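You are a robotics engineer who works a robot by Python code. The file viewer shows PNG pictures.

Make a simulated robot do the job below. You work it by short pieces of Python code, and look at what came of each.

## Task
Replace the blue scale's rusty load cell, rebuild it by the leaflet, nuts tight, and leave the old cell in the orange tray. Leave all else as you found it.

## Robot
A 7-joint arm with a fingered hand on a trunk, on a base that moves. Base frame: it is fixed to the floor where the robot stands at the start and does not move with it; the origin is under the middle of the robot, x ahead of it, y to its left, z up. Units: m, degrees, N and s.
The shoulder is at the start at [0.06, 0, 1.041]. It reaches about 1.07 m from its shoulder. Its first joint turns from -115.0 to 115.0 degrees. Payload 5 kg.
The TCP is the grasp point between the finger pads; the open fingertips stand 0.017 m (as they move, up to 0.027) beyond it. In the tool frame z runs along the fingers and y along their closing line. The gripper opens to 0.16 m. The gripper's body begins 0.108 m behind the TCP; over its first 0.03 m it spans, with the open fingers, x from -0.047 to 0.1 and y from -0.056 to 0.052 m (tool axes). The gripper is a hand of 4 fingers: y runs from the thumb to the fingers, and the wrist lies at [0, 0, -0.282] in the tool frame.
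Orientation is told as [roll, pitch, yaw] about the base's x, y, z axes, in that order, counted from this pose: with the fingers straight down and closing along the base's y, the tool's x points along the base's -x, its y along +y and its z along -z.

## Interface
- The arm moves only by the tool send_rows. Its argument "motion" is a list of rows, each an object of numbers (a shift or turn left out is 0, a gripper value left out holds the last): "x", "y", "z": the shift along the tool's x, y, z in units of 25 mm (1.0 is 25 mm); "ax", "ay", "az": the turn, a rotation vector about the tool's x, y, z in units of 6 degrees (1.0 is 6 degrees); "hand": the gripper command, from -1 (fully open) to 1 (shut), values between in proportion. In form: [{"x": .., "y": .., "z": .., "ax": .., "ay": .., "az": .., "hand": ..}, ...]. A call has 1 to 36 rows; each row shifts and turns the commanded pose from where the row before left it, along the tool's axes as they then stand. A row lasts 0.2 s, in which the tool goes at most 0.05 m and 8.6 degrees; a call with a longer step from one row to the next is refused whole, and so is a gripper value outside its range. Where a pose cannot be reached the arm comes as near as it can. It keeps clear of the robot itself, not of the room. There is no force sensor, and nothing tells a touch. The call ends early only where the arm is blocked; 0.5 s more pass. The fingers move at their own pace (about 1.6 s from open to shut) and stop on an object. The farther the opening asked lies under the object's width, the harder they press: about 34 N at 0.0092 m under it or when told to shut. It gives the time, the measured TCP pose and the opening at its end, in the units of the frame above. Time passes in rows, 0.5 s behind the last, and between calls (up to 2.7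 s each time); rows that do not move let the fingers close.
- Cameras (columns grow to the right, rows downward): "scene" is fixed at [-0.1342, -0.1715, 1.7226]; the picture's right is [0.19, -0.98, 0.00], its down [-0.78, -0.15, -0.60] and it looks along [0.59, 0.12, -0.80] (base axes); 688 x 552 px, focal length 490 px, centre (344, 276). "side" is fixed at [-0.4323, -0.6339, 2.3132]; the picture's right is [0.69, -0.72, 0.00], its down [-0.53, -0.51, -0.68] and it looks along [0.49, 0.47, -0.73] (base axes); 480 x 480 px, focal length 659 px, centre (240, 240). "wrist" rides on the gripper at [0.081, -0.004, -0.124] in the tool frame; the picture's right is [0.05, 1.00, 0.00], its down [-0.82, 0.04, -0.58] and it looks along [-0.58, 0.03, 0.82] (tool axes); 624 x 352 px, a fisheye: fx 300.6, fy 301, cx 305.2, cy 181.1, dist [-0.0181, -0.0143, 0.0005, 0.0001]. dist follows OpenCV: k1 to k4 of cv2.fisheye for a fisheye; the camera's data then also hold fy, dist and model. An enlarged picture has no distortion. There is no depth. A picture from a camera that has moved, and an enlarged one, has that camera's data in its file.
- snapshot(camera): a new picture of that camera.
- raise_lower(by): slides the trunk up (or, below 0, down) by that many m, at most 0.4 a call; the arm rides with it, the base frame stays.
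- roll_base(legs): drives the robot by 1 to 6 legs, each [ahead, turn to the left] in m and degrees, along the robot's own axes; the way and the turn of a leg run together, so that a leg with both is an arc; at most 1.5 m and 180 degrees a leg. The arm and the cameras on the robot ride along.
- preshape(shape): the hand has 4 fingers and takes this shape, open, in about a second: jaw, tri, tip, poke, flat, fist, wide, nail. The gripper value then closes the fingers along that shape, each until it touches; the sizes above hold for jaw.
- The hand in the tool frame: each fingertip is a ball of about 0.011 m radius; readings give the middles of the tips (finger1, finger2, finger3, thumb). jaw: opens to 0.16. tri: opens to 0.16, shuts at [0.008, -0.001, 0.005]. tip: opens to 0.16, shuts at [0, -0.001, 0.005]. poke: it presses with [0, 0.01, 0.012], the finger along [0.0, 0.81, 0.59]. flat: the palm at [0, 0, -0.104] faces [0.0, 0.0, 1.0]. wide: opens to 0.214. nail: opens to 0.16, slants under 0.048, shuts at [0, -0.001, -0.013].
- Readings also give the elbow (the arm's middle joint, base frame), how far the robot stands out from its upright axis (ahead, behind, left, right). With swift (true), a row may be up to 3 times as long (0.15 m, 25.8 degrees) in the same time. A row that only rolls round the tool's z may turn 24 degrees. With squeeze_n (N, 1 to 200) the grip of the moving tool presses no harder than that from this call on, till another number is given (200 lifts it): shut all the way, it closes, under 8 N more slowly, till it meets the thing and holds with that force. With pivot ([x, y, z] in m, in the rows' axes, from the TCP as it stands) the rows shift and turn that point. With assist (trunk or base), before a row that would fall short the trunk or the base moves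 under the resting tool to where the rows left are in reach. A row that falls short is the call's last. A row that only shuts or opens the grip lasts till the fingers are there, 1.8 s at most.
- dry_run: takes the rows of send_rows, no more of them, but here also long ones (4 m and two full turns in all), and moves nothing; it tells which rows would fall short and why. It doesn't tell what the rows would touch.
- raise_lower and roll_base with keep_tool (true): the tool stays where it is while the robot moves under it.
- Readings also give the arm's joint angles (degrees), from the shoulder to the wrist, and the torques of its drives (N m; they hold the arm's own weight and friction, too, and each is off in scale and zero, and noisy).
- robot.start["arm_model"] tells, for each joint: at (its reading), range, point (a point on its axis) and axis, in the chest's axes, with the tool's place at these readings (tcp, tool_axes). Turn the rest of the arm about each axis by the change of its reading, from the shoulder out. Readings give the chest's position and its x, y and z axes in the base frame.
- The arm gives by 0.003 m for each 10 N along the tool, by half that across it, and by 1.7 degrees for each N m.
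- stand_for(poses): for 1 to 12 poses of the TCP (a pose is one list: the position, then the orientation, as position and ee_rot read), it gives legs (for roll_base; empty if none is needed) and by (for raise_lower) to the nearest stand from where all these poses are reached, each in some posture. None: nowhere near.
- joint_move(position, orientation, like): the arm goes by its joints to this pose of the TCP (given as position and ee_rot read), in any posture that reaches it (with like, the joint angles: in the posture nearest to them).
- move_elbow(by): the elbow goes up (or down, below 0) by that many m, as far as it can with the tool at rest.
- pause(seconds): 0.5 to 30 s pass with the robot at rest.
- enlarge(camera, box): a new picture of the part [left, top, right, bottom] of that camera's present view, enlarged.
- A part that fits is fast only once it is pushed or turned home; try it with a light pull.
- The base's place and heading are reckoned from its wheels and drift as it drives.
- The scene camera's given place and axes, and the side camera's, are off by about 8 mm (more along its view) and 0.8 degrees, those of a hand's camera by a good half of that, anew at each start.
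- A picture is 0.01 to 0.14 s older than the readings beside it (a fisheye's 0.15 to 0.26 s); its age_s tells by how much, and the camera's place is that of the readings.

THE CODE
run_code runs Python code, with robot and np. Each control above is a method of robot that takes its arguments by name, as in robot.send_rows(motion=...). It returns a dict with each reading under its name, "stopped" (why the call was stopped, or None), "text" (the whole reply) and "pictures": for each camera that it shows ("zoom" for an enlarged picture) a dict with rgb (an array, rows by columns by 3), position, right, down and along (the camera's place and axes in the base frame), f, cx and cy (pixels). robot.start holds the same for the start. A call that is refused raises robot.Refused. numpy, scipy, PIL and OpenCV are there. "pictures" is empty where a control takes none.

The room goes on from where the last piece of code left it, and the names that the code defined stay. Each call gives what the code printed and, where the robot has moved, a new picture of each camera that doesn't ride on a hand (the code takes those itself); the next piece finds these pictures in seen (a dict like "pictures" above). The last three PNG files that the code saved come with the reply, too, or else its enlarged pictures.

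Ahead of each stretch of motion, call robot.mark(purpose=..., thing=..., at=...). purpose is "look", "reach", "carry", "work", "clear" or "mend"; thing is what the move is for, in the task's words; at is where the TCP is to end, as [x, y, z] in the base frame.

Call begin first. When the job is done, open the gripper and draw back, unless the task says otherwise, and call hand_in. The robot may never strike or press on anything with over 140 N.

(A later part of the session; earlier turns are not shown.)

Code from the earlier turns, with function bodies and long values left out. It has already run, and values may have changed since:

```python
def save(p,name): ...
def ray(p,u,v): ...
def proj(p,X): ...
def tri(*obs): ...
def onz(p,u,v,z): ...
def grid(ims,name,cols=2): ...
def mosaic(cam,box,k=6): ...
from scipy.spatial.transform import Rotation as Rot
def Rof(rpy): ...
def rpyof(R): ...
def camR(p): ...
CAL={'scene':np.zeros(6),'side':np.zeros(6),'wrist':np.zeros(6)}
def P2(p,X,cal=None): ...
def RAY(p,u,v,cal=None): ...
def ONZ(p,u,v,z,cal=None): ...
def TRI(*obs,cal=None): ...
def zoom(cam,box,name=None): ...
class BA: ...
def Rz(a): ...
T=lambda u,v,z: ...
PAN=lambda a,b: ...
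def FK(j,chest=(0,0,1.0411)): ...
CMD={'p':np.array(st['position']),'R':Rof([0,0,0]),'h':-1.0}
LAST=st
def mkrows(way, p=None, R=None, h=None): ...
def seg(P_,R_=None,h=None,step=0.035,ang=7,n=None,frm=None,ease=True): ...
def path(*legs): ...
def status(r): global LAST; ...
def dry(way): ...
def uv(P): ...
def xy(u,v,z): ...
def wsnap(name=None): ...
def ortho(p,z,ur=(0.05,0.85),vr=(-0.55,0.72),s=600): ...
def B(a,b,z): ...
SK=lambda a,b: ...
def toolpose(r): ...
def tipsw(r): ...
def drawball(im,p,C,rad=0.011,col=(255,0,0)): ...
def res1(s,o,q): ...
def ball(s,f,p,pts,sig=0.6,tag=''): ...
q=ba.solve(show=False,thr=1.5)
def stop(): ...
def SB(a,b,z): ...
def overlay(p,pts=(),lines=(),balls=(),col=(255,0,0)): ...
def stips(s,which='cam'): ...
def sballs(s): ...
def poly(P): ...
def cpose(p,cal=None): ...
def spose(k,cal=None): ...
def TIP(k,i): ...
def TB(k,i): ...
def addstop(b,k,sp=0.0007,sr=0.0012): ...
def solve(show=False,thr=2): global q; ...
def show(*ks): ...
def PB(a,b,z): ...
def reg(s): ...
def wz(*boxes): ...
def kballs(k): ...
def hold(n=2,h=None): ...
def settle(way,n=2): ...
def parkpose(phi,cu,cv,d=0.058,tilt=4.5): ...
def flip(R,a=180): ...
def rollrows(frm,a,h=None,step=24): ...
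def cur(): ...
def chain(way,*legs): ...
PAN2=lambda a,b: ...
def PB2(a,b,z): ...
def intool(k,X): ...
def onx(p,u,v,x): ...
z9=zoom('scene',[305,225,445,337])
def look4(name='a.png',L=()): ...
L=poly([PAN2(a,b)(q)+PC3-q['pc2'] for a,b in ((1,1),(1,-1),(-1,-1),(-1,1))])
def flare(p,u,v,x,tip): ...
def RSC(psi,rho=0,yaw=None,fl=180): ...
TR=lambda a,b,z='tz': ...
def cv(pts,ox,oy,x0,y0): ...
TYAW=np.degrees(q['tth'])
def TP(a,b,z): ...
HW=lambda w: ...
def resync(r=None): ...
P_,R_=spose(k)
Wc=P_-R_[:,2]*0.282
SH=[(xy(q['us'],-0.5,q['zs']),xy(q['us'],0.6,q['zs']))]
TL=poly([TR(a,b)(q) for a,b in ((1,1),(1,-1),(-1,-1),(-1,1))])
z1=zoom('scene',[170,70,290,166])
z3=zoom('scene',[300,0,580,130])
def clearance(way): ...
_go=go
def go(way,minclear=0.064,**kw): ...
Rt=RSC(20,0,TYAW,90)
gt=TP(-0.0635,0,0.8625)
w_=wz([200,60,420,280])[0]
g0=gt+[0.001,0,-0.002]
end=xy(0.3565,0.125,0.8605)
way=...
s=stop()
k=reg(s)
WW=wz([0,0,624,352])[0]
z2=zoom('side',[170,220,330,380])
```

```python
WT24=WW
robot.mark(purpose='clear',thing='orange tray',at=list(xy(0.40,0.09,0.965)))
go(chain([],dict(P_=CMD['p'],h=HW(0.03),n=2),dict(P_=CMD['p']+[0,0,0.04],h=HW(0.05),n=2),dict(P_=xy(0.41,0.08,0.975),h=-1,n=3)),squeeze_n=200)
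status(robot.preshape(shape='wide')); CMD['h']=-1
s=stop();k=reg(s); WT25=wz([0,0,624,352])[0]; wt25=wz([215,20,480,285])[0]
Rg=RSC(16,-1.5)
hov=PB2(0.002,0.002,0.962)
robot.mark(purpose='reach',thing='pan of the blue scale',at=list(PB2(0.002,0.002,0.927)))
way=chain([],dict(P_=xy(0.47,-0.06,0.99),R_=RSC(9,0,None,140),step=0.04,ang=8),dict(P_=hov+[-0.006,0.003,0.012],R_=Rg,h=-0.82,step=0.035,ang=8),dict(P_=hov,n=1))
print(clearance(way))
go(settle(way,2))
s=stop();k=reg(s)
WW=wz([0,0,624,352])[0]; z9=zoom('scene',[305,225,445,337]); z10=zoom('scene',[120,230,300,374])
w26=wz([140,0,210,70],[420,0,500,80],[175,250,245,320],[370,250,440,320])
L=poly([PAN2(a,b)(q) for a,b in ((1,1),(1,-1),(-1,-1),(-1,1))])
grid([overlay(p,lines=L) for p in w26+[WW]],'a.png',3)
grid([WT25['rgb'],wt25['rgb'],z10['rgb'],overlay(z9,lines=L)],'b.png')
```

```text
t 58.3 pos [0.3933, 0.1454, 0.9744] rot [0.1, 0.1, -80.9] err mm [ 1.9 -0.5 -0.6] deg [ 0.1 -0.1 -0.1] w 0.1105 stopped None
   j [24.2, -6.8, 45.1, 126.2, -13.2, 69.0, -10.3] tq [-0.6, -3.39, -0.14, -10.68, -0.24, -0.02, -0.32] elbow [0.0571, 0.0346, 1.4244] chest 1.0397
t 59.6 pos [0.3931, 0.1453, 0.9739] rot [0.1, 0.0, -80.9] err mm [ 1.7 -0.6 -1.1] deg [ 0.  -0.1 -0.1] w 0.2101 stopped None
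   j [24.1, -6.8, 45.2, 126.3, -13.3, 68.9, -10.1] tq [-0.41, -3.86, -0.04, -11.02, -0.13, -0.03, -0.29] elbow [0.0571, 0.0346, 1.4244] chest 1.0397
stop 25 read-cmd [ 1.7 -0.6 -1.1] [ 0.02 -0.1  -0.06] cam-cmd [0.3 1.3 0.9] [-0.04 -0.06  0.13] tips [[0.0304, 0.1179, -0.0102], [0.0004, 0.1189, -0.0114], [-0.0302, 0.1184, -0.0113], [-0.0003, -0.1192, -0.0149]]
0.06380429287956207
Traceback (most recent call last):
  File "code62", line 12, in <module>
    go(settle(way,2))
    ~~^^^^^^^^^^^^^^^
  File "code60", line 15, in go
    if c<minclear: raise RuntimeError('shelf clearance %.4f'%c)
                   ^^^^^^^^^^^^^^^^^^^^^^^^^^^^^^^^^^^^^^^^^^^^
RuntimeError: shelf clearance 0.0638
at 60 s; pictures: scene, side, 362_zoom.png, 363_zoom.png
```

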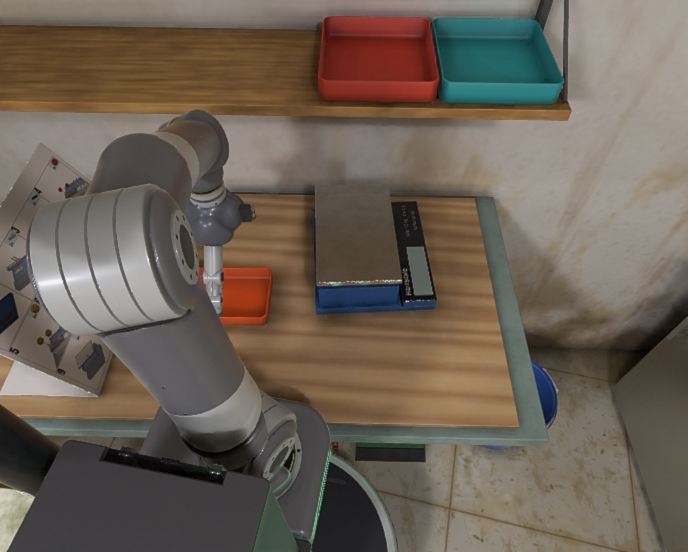

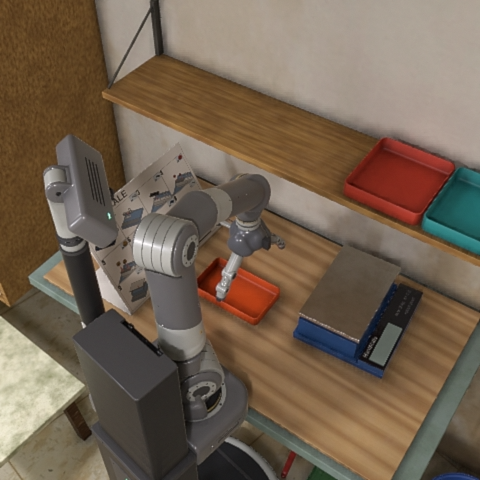

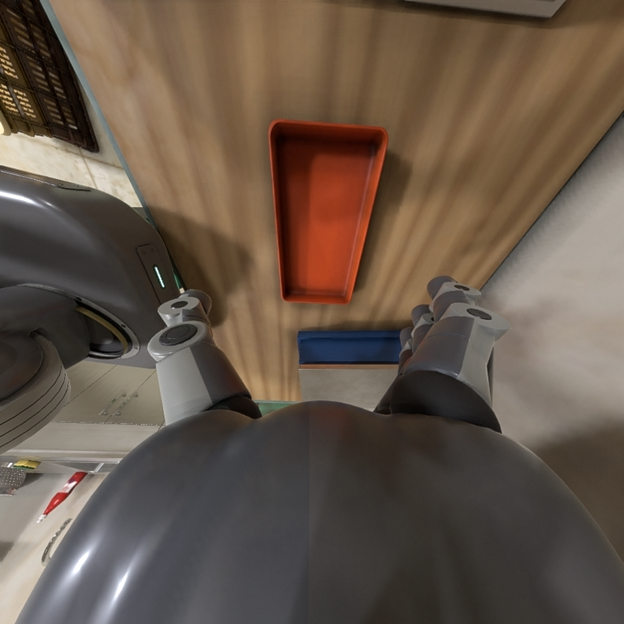

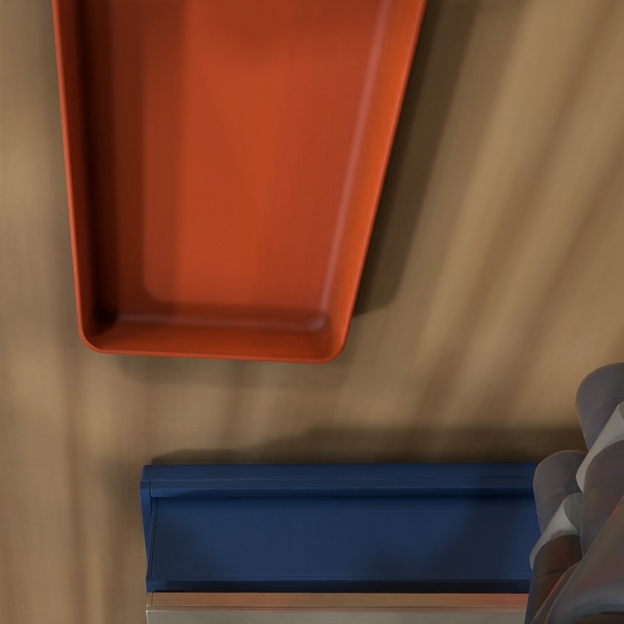

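```python
Rg=RSC(17,-1.5)
way=chain([],dict(P_=xy(0.47,-0.06,0.99),R_=RSC(9,0,None,140),step=0.04,ang=8),dict(P_=hov+[-0.008,0.003,0.012],R_=Rg,h=-0.82,step=0.035,ang=8),dict(P_=hov,n=1))
print(clearance(way))
go(settle(way,2))
s=stop();k=reg(s)
WW=wz([0,0,624,352])[0]; z9=zoom('scene',[305,225,445,337]); z10=zoom('scene',[120,230,300,374])
w26=wz([140,0,210,70],[420,0,500,80],[175,250,245,320],[370,250,440,320])
L=poly([PAN2(a,b)(q) for a,b in ((1,1),(1,-1),(-1,-1),(-1,1))])
grid([overlay(p,lines=L) for p in w26+[WW]],'a.png',3)
grid([z10['rgb'],overlay(z9,lines=L)],'b.png')
```

```text
0.06850747214600578
t 63.1 pos [0.5589, -0.0736, 0.9618] rot [1.5, 17.2, -165.9] err mm [-0.5  0.1 -0.2] deg [ 0.1 -0.2 -0. ] w 0.1934 stopped None
   j [39.1, 6.8, 28.8, 118.5, -7.8, 45.9, 50.3] tq [-0.46, -11.95, 1.92, -10.84, -0.05, -0.37, -0.37] elbow [0.1307, -0.0362, 1.4211] chest 1.0397
stop 26 read-cmd [-0.5  0.1 -0.2] [ 0.11 -0.18 -0.03] cam-cmd [ 1.2 -0.8 -1.1] [ 0.19 -0.22  0.26] tips [[0.0292, 0.1075, -0.0049], [0.0, 0.1086, -0.0049], [-0.0303, 0.1083, -0.0047], [-0.0007, -0.1104, -0.0066]]
at 63 s; pictures: scene, side, a.png, b.png
```

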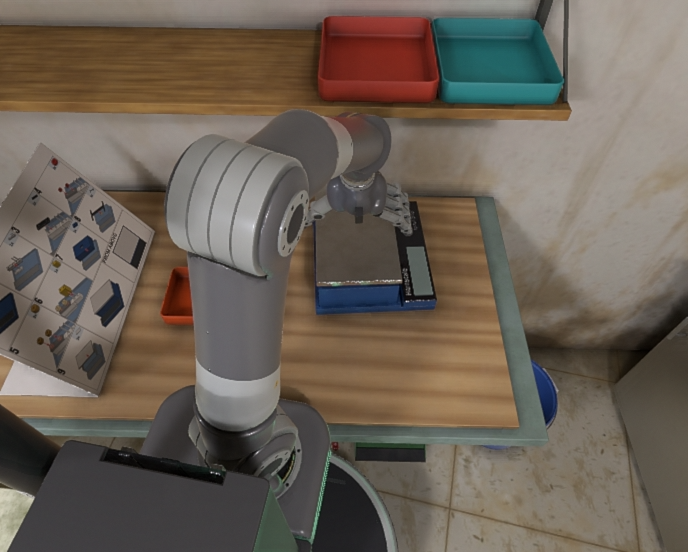

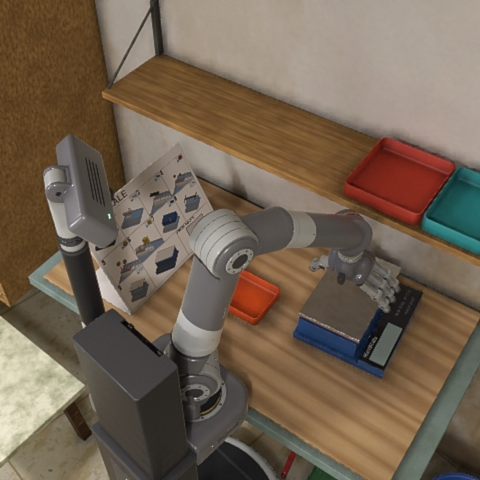

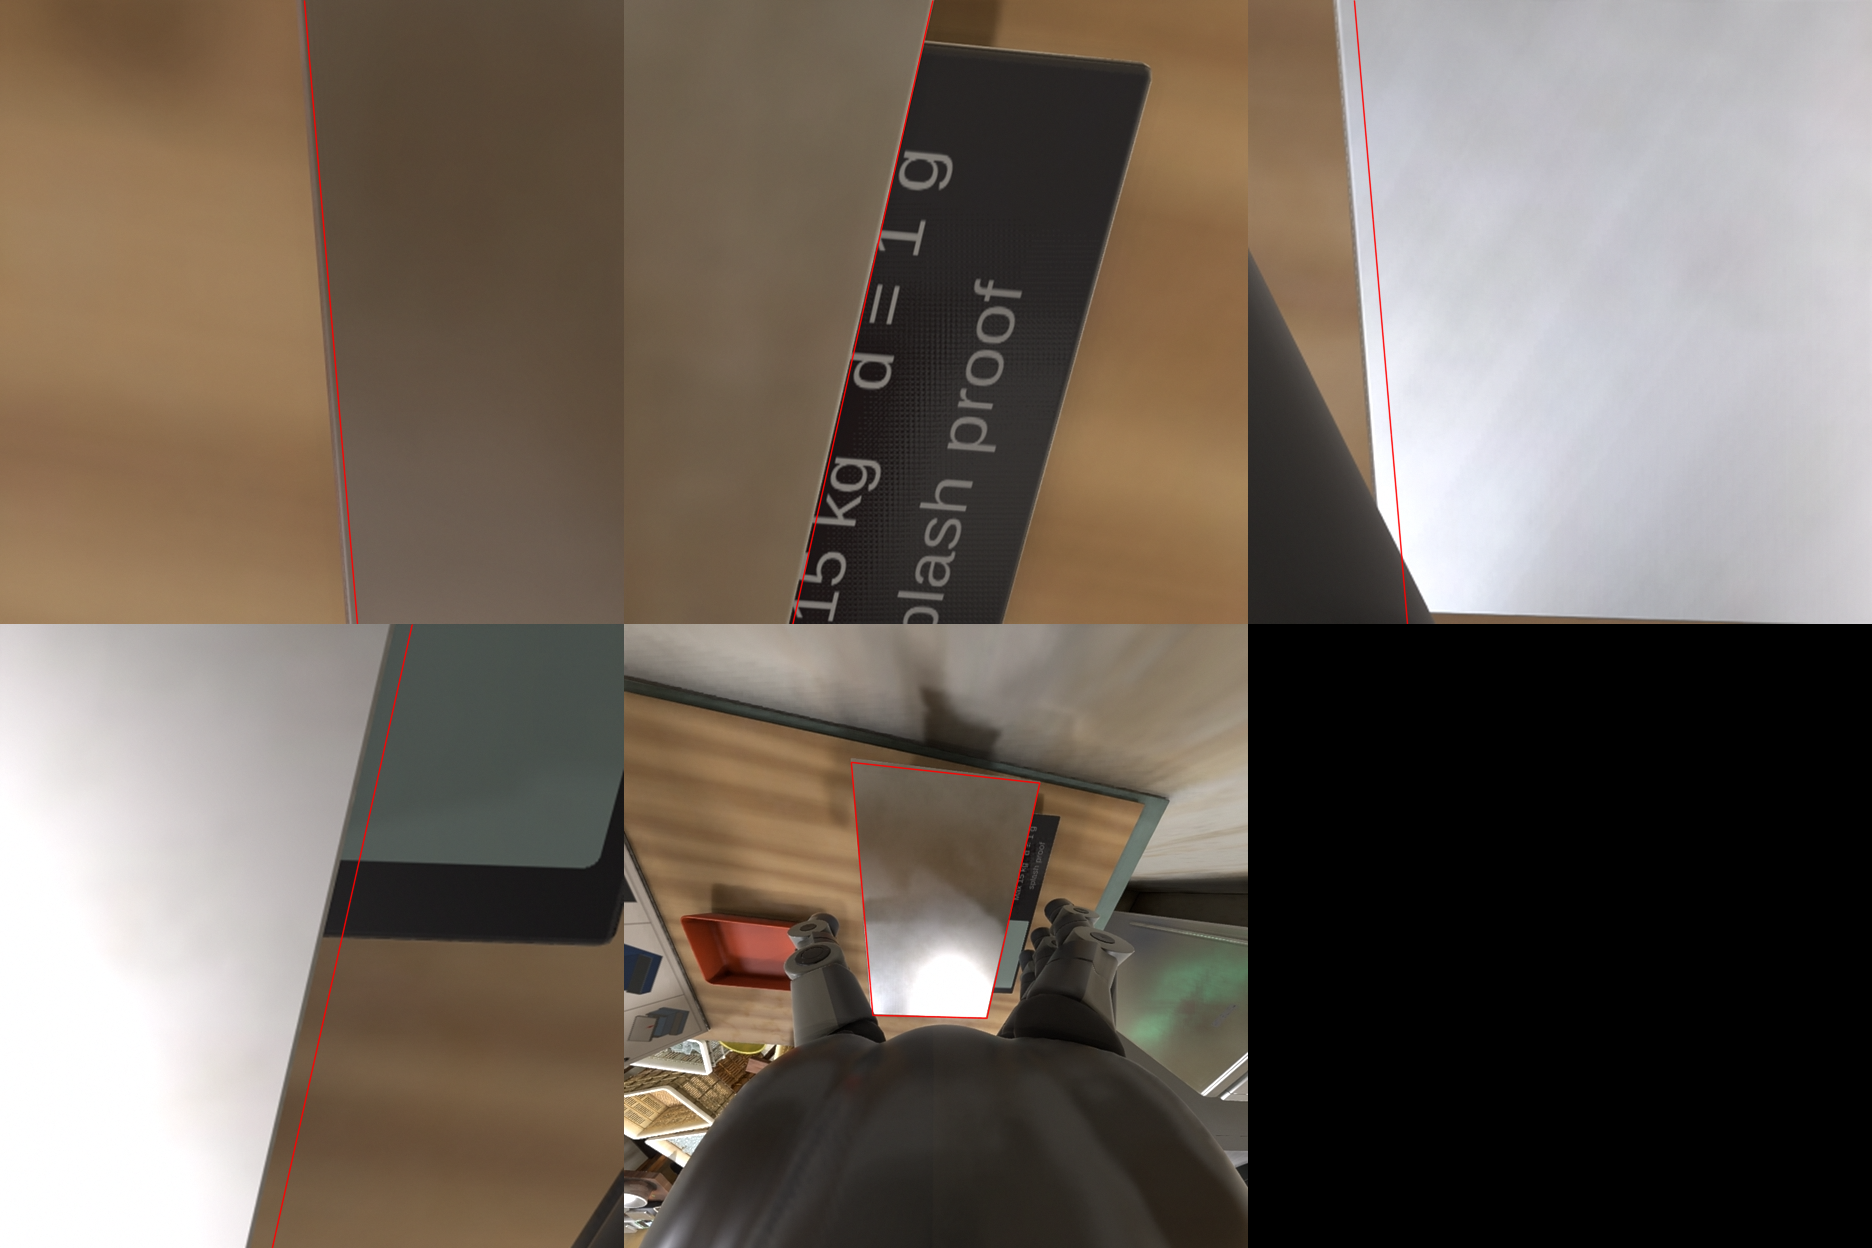

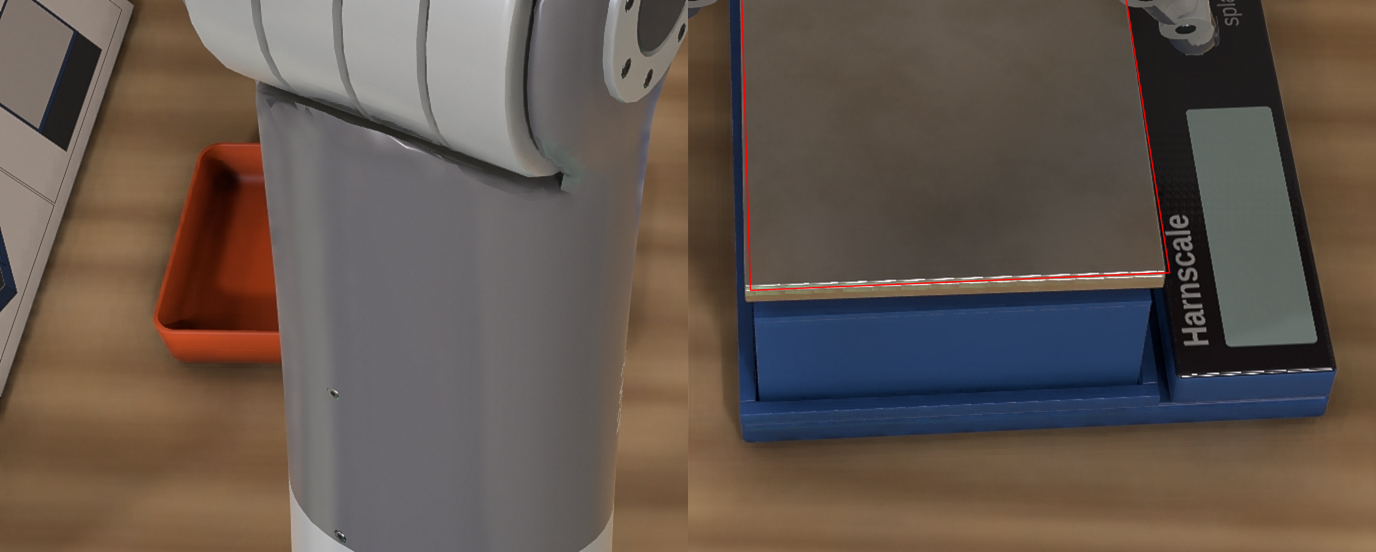

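```python
def quick(par,obs,show=True):
    b=BA(); b.add(**par)
    base=dict(q); base.update(CAL)
    ou=b.unpack
    b.unpack=lambda x:{**base,**ou(x)}
    for o in obs:
        if o[0]=='p': b.pt(o[1],o[2],o[3],o[4],*(o[5:]))
        else: b.ln(o[1],o[2],o[3],o[4],*(o[5:]))
    r=b.solve(show=False)
    out={k:r[k] for k in par}
    if show: print({k:np.round(v,4) for k,v in out.items()},{k:np.round(b.sd[k],4) for k in par})
    return out
RE=lambda a,b,la,lb,z:(lambda r:np.r_[r['c'],0]+Rz(r['th'])@np.array([a*la,b*lb,z]))
f=lambda a,b:RE(a,b,q['tw'],q['tl'],q['tz'])
TRAY1=quick(dict(c=[0.39,0.19],th=0.16),[('l',f(-1,-1),f(-1,1),wt25,[[53,5],[78,320]]),('l',f(1,-1),f(1,1),wt25,[[425,5],[347,335]]),('l',f(-1,-1),f(1,-1),wt25,[[110,354],[320,363]]),
 ('l',f(-1,1),f(1,1),WT25,[[285,120],[375,126]]),('l',f(-1,1),f(1,1),z10,[[198,160],[155,310]]),('l',f(-1,1),f(-1,-1),z10,[[180,334],[270,336]]),('l',f(1,1),f(1,-1),z10,[[220,142],[258,143]])])
print(uv(np.r_[TRAY1['c'],0]),np.degrees(TRAY1['th']))
f=lambda a,b:RE(a,b,q['pl'],q['pw'],0.9366)
PANP=quick(dict(c=[0.558,-0.075],th=0.24),[('l',f(1,1),f(-1,1),w26[0],[[299,5],[345,620]]),('l',f(1,-1),f(-1,-1),w26[1],[[307,5],[166,620]]),('l',f(1,1),f(-1,1),w26[2],[[85,5],[128,500]]),('l',f(1,-1),f(-1,-1),w26[3],[[391,5],[247,620]]),
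 ('l',f(-1,1),f(-1,-1),w26[2],[[190,612]]),('l',f(1,1),f(1,-1),WW,[[230,135],[410,155]]),('p',f(-1,1),z9,57,289),('p',f(-1,-1),z9,476,272)])
def PP(a,b,z): return np.r_[PANP['c'],0]+Rz(PANP['th'])@np.array([a,b,z])
Rg=RSC(17,-1.5,np.degrees(PANP['th']))
g=PP(0.002,-0.0005,0.9272)
tl=np.array([[0.03,0.093,0.005],[0,0.094,0.0035],[-0.03,0.096,0.0025],[0,-0.0975,0.0005]])
print(np.round((0.9366-(g+tl@Rg.T)[:,2])*1000,1))
```

```text
cost 5.800869151104718 14
{'c': array([0.3923, 0.191 ]), 'th': np.float64(0.1762)} {'c': array([0.0003, 0.0004]), 'th': np.float64(0.0038)}
[0.41822904 0.12437037 0.        ] 10.097577664148542
  res  wrist [1.4 3.7]
  res  wrist [-3.6 -4.2]
  res  scene [-1.  -3.2]
cost 13.539984664288392 15
{'c': array([ 0.5595, -0.0743]), 'th': np.float64(0.2303)} {'c': array([0.0002, 0.0001]), 'th': np.float64(0.0008)}
[ 3.  10.3 18.  12.4]
at 63 s; pictures: none, as the robot has not moved
```

```python
g=PP(0.002,-0.0005,0.9242)
robot.mark(purpose='reach',thing='pan of the blue scale',at=list(g))
go(chain([],dict(P_=g+[0,0,0.008],R_=Rg,n=2),dict(P_=g,n=1),dict(P_=g,n=1),dict(P_=g,h=1,n=1),dict(P_=g,n=3)),squeeze_n=200); print(LAST['fingertips'])
GP_PAN=(g.copy(),Rg.copy())
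def trio(): return wz([0,0,624,352],[90,110,210,230],[430,90,550,210])
A_=trio()
robot.mark(purpose='carry',thing='pan of the blue scale',at=list(g+[0,0,0.008]))
go(settle(path(dict(P_=g+[0,0,0.008],n=6)),1)); print(LAST['fingertips'])
B_=trio(); s=stop();k=reg(s)
grid([p['rgb'] for p in A_+B_],'a.png',3)
save(dict(rgb=overlay(zoom('scene',[305,245,415,333]),lines=L)),'b.png')
```

```text
t 65.7 pos [0.5609, -0.0752, 0.926] rot [1.2, 17.1, -166.2] err mm [-0.6 -0.8  1.8] deg [ 0.4 -0.   0.3] w 0.181 stopped None
   j [40.8, 10.6, 31.3, 120.7, -9.7, 39.6, 55.3] tq [-1.0, -10.65, 2.17, -9.36, -0.17, -0.07, -0.29] elbow [0.152, -0.0506, 1.413] chest 1.0405
[[0.029, 0.094, 0.0044], [0.0, 0.0953, 0.0029], [-0.0294, 0.0969, 0.0005], [0.0003, -0.0953, 0.001]]
t 67.3 pos [0.5617, -0.0752, 0.9314] rot [1.3, 17.1, -166.2] err mm [ 0.2 -0.8 -0.8] deg [ 0.3 -0.   0.2] w 0.166 stopped None
   j [40.9, 10.0, 31.4, 120.3, -9.6, 40.5, 54.7] tq [-0.54, -13.2, 2.22, -13.05, -0.07, -0.71, -0.34] elbow [0.1494, -0.0494, 1.4165] chest 1.0404
[[0.0305, 0.0927, 0.0037], [0.0007, 0.0948, 0.0044], [-0.0303, 0.0952, 0.0026], [-0.0003, -0.0971, 0.0018]]
stop 27 read-cmd [ 0.2 -0.8 -0.8] [ 0.27 -0.04  0.23] cam-cmd [-0.7 -0.5  0.5] [ 0.13 -0.07  0.28] tips [[0.0305, 0.0927, 0.0037], [0.0007, 0.0948, 0.0044], [-0.0303, 0.0952, 0.0026], [-0.0003, -0.0971, 0.0018]]
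at 67 s; pictures: scene, side, a.png, b.png
```

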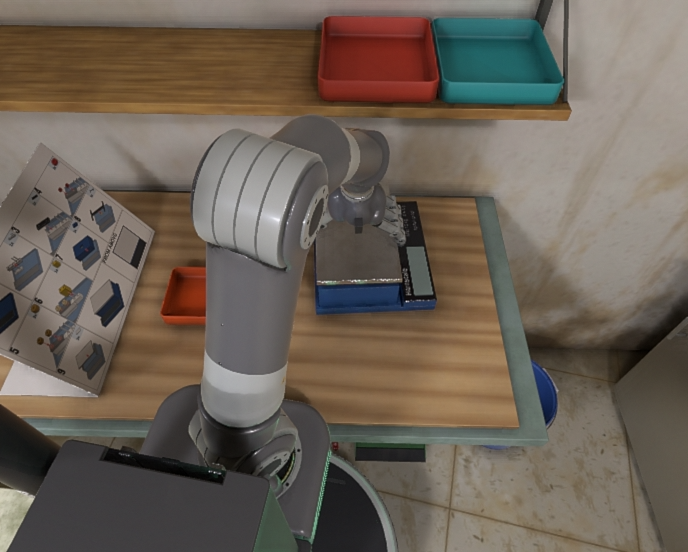

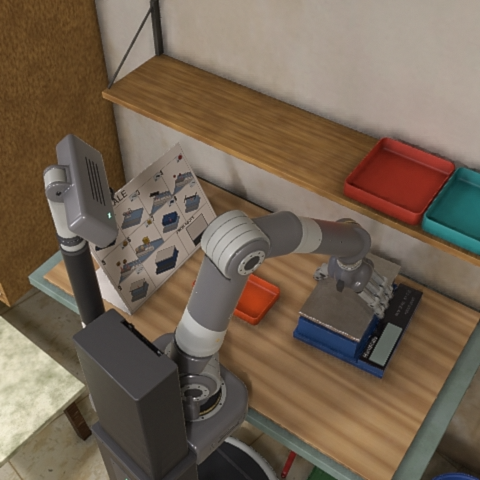

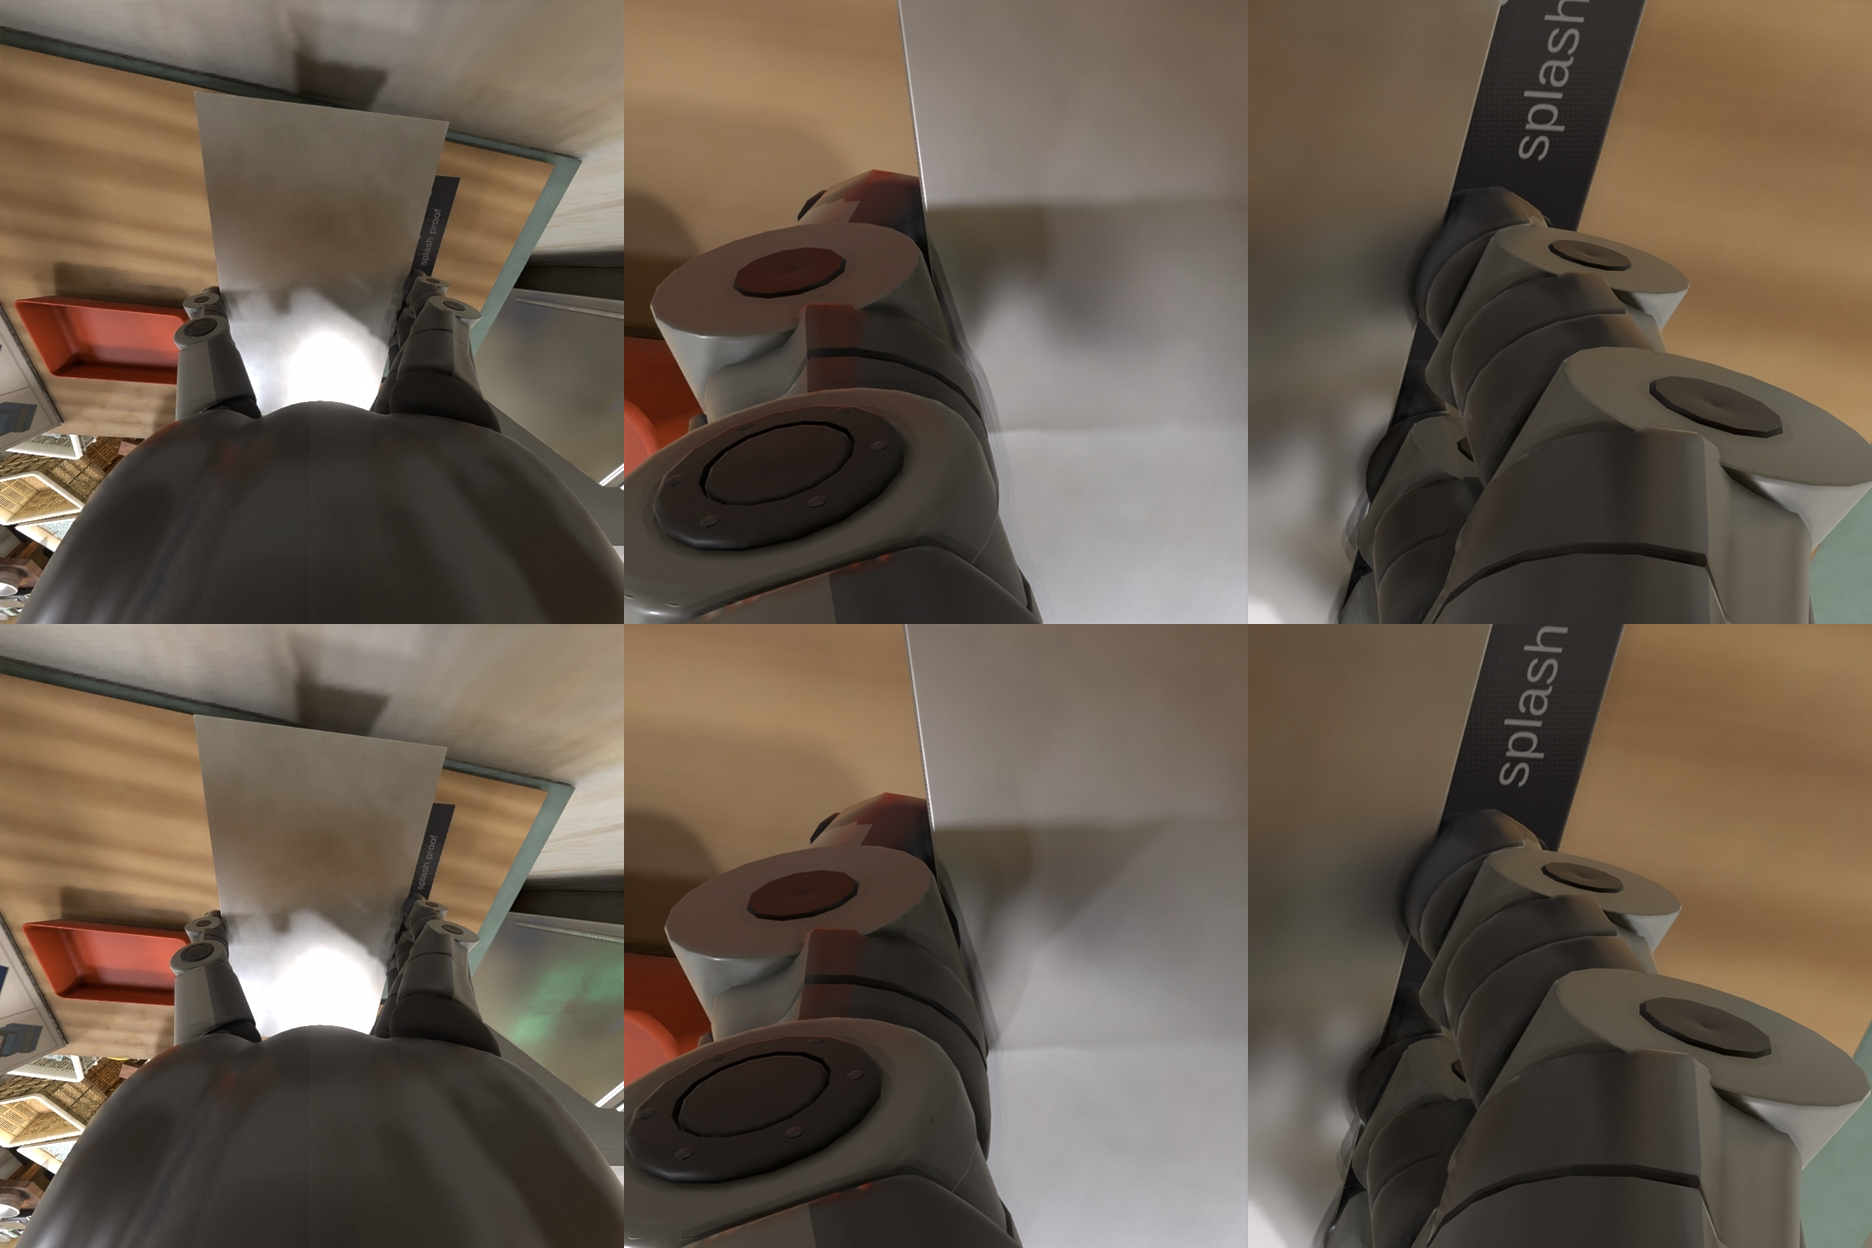

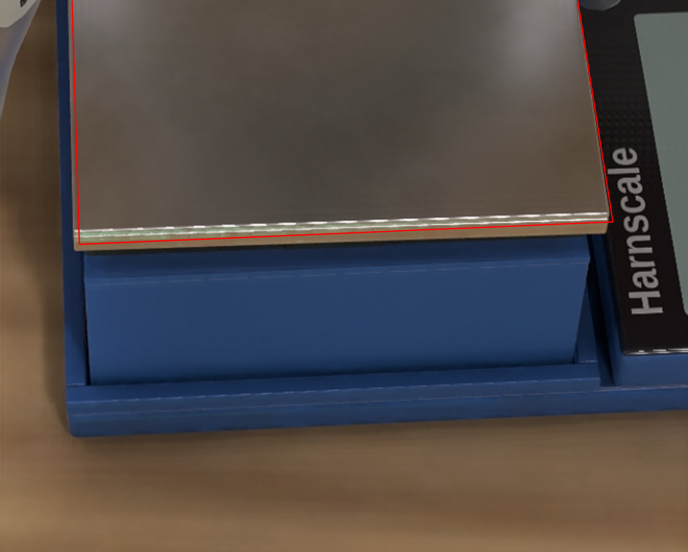

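```python
robot.mark(purpose='carry',thing='pan of the blue scale',at=list(g+[0,0,0.018]))
go(settle(path(dict(P_=g+[0,0,0.018],n=7)),1)); print(LAST['fingertips'])
C_=trio()
status(robot.pause(seconds=1.0)); print(LAST['fingertips'])
D_=trio(); s=stop();k=reg(s)
grid([p['rgb'] for p in C_+D_],'a.png',3)
save(dict(rgb=overlay(zoom('scene',[305,245,415,333]),lines=L)),'b.png')
```

```text
t 69.0 pos [0.5614, -0.0743, 0.9439] rot [1.3, 17.2, -166.2] err mm [-0.1  0.1  1.7] deg [ 0.3 -0.1  0.2] w 0.1624 stopped None
   j [41.1, 9.0, 31.5, 119.6, -9.2, 42.3, 53.7] tq [-0.4, -13.94, 2.26, -13.96, 0.08, -0.85, -0.34] elbow [0.142, -0.0471, 1.4169] chest 1.0404
[[0.0305, 0.0927, 0.0037], [0.0007, 0.0948, 0.0044], [-0.0304, 0.0962, 0.0018], [-0.0009, -0.0971, -0.0002]]
t 70.0 pos [0.5615, -0.0744, 0.9438] rot [1.3, 17.2, -166.2] err mm [-0.  -0.   1.6] deg [ 0.3 -0.1  0.2] w 0.1649 stopped None
   j [41.1, 9.0, 31.5, 119.6, -9.2, 42.3, 53.7] tq [-0.57, -13.79, 2.4, -13.56, 0.08, -0.95, -0.33] elbow [0.142, -0.0471, 1.4169] chest 1.0404
[[0.0299, 0.093, 0.0047], [0.0007, 0.0948, 0.0044], [-0.0304, 0.0962, 0.0018], [-0.0009, -0.0971, -0.0002]]
stop 28 read-cmd [-0.  -0.   1.6] [ 0.3  -0.14  0.23] cam-cmd [-0.2 -0.7 -0.3] [ 0.23 -0.11  0.2 ] tips [[0.0299, 0.093, 0.0047], [0.0007, 0.0948, 0.0044], [-0.0304, 0.0962, 0.0018], [-0.0009, -0.0971, -0.0002]]
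at 70 s; pictures: scene, side, a.png, b.png
```

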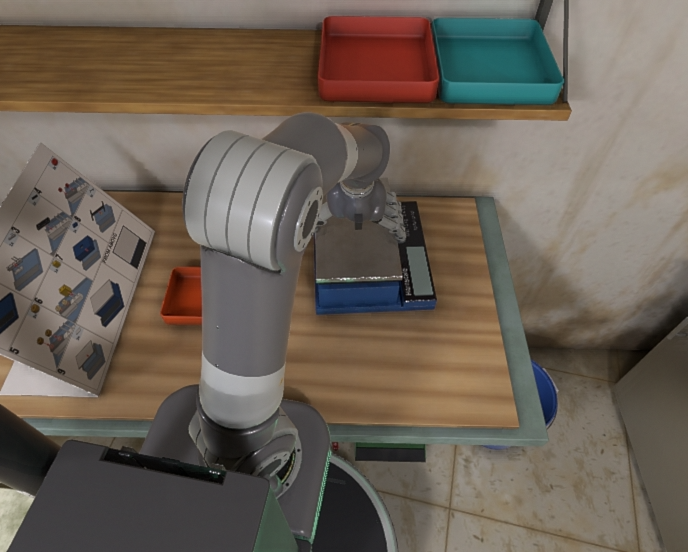

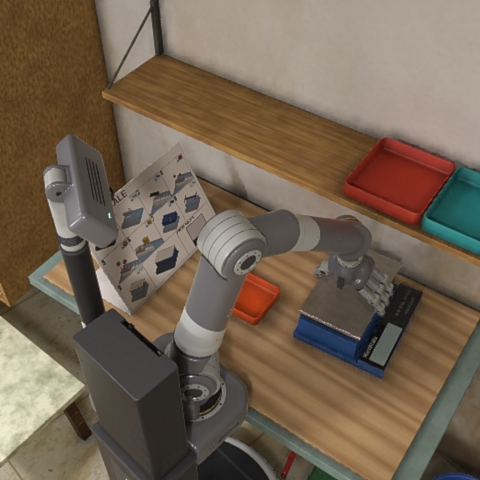

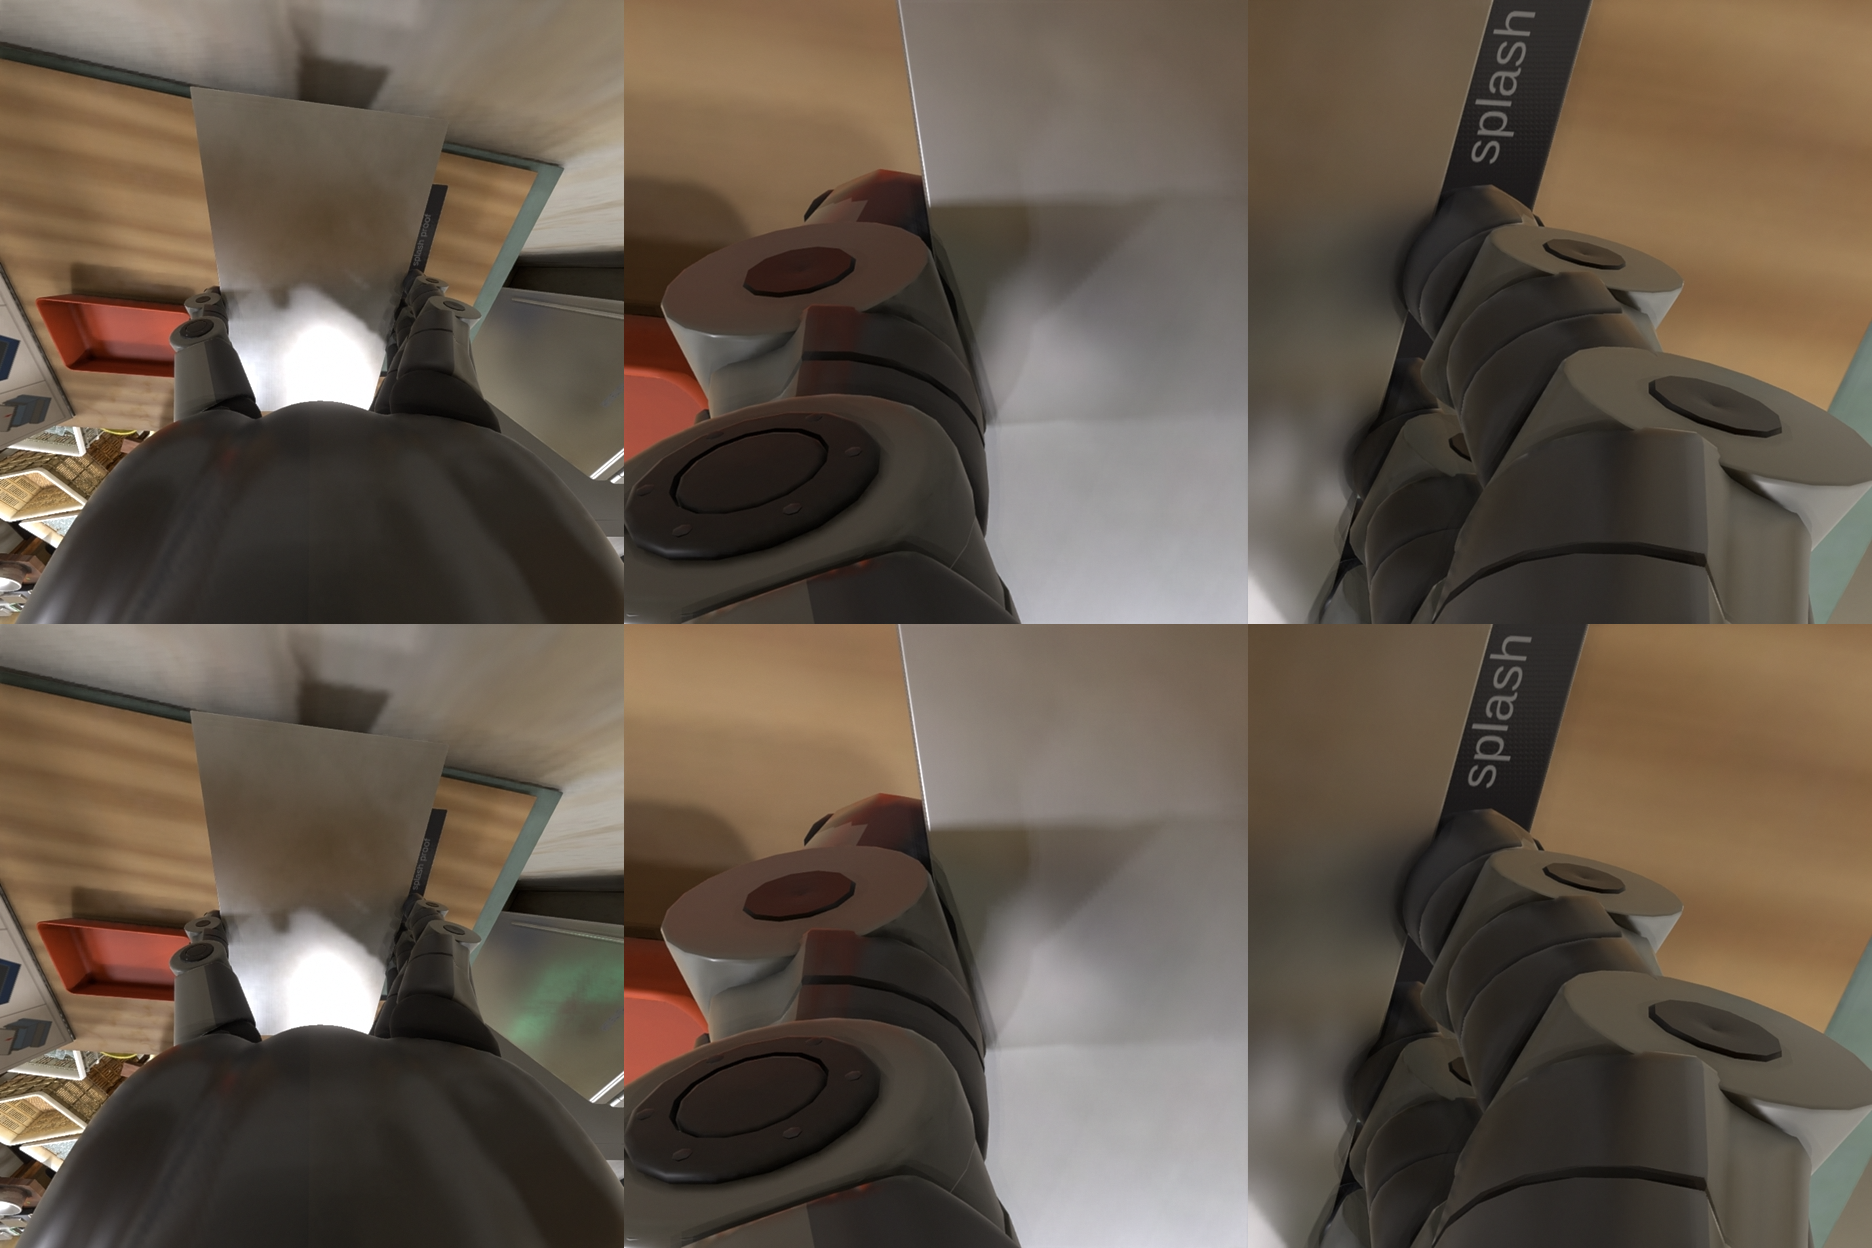

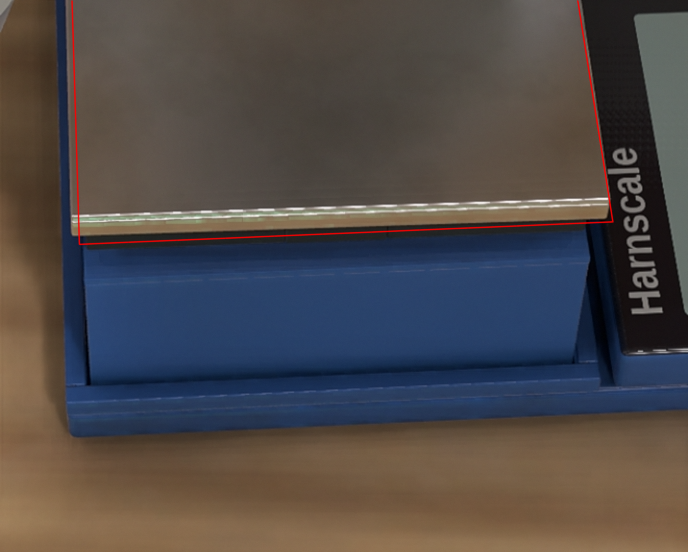

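```python
from scipy.interpolate import PchipInterpolator
from scipy.spatial.transform import Slerp
def smooth(keys,v=0.12,w=30,n=None,frm=None,ease=0.25):
    # keys: list of (pos,R or None,h or None); v m/s, w deg/s (cruise)
    frm=frm or cur(); P=[frm[0]];R=[frm[1]];H=[frm[2]]
    for k_ in keys:
        k_=list(k_)+[None]*(3-len(k_)); P.append(np.array(k_[0],float));R.append(R[-1] if k_[1] is None else k_[1]);H.append(H[-1] if k_[2] is None else k_[2])
    T_=[0]
    for i in range(1,len(P)):
        T_.append(T_[-1]+max(np.linalg.norm(P[i]-P[i-1])/v,np.degrees(Rot.from_matrix(R[i-1].T@R[i]).magnitude())/w,1e-3))
    T_=np.array(T_); n=n or int(max(2,np.ceil(T_[-1]/(1-ease)/0.2)))
    t=np.linspace(0,1,2001); vel=np.clip(np.minimum(t,1-t)/ease,0,1); S=np.cumsum(vel); S=(S-S[0])/(S[-1]-S[0])
    ss=np.clip(np.interp(np.arange(1,n+1)/n,t,S)*T_[-1],0,T_[-1])
    fp=PchipInterpolator(T_,np.array(P)); fr=Slerp(T_,Rot.from_matrix(R))
    return [(fp(x),fr(x).as_matrix(),float(np.interp(x,T_,H))) for x in ss]
zb=zoom('scene',[305,245,415,333])
def O6(a,b,c=0): return lambda r:r['t']+Rot.from_euler('ZYX',r['e']).as_matrix()@np.array([a,b,c])
f=lambda a,b:O6(a*q['pl'],b*q['pw'])
H6=quick(dict(t=[0.559,-0.074,0.954],e=[0.23,0,0]),[('p',f(1,1),D_[0],191,87,1),('p',f(1,-1),D_[0],447,118,1),('l',f(1,1),f(-1,1),D_[1],[[275,5],[304,200]]),('l',f(1,-1),f(-1,-1),D_[2],[[241,5],[192,205]]),('p',f(-1,1),zb,71,216),('p',f(-1,-1),zb,609,199)])
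for p in D_: p['stop']=k
Rpan=Rot.from_euler('ZYX',H6['e']).as_matrix()
PAN_IN=(CMD['R'].T@(H6['t']-CMD['p']),CMD['R'].T@Rpan)
def handfor(inhand,pos,R):
    Rh=R@inhand[1].T; return np.array(pos)-Rh@inhand[0],Rh
Pe,Re=handfor(PAN_IN,np.r_[TRAY1['c'],0.8683],Rz(TRAY1['th']+np.pi/2)); print(Pe,rpyof(Re),np.degrees(H6['e']))
def yawed(R,a): return Rz(np.radians(a))@R
keys=[(CMD['p']+[-0.004,0,0.024],),(xy(0.50,-0.08,0.972),yawed(Rg,22)),(xy(0.44,0.06,0.965),yawed(Rg,70)),(xy(uv(Pe)[0],uv(Pe)[1]-0.005,0.925),Re),(Pe+[0,0,0.02],Re)]
way=smooth(keys,v=0.10,w=32,ease=0.18); print(len(way),clearance(way)); dry(way[:36])
```

```text
res  wrist [2.3 1. ]
  res  wrist [ 1.4 -3.8]
cost 6.2478325773208985 12
{'t': array([ 0.5608, -0.0741,  0.9499]), 'e': array([ 0.2348, -0.0231,  0.0057])} {'t': array([0.0003, 0.0002, 0.0002]), 'e': array([0.0017, 0.0025, 0.0039])}
[0.39265685 0.19164327 0.86059786] [  1.90458411  15.66891736 -79.6139105 ] [13.45491915 -1.32369907  0.32816169]
24 0.06779939543705929
every row is in reach
fingertips at the last pose, as now bent (base frame): [[0.479, 0.237, 0.888], [0.485, 0.209, 0.881], [0.492, 0.18, 0.875], [0.297, 0.175, 0.878]]
at 70 s; pictures: scene, side, 397_zoom.png
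```

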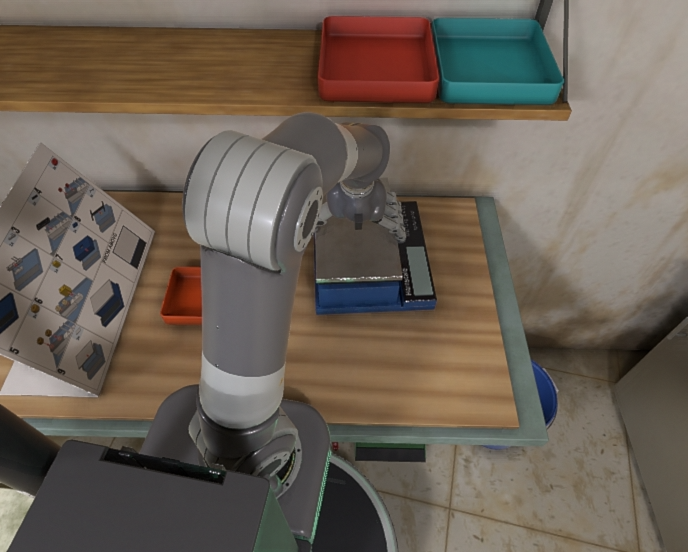

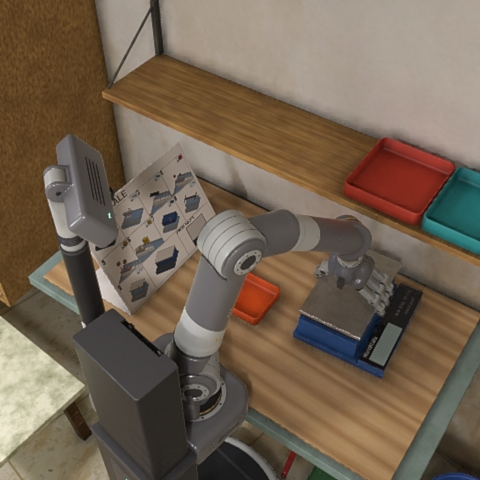

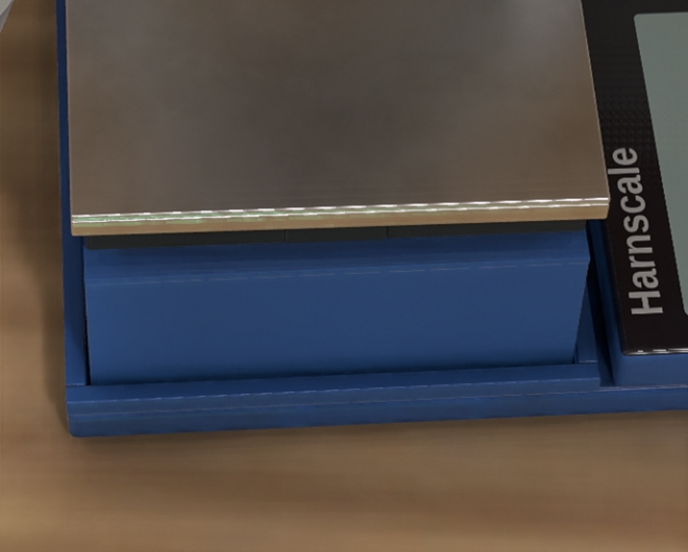

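```python
keys=[(CMD['p']+[0,0,0.010],),(CMD['p']+[-0.003,0,0.026],),(xy(0.50,-0.08,0.974),yawed(Rg,22)),(xy(0.44,0.06,0.967),yawed(Rg,70)),(xy(uv(Pe)[0],uv(Pe)[1]-0.005,0.927),Re),(Pe+[0,0,0.02],Re)]
way=smooth(keys,v=0.085,w=28,ease=0.25); print(len(way),clearance(way))
robot.mark(purpose='carry',thing='pan of the blue scale',at=list(Pe))
go(settle(way,1)); print(LAST['fingertips'])
s=stop();k=reg(s); E_=trio()
z1=zoom('scene',[120,230,300,374]); z2=zoom('side',[170,220,330,380]); z3=zoom('scene',[295,170,455,320])
grid([p['rgb'] for p in E_],'a.png',3); grid([p['rgb'] for p in (z1,z2,z3)],'b.png',2)
```

```text
31 0.06689563361897087
t 76.7 pos [0.3927, 0.1905, 0.879] rot [1.9, 15.8, -79.8] err mm [ 0.  -1.1 -1.6] deg [ 0.1  0.  -0.2] w 0.1609 stopped None
   j [21.1, 5.7, 41.1, 134.9, 7.7, 43.8, -16.5] tq [-0.66, -8.16, 1.77, -10.26, 0.31, 0.16, -0.3] elbow [0.1339, -0.0002, 1.4238] chest 1.0404
[[0.03, 0.0915, 0.0043], [0.0, 0.0933, 0.0044], [-0.0303, 0.0952, 0.0018], [0.0003, -0.0976, 0.0]]
stop 29 read-cmd [ 0.  -1.1 -1.6] [ 0.13  0.03 -0.18] cam-cmd [-0.4 -0.1  0.8] [ 0.14 -0.08 -0.08] tips [[0.03, 0.0915, 0.0043], [0.0, 0.0933, 0.0044], [-0.0303, 0.0952, 0.0018], [0.0003, -0.0976, 0.0]]
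at 77 s; pictures: scene, side, a.png, b.png
```

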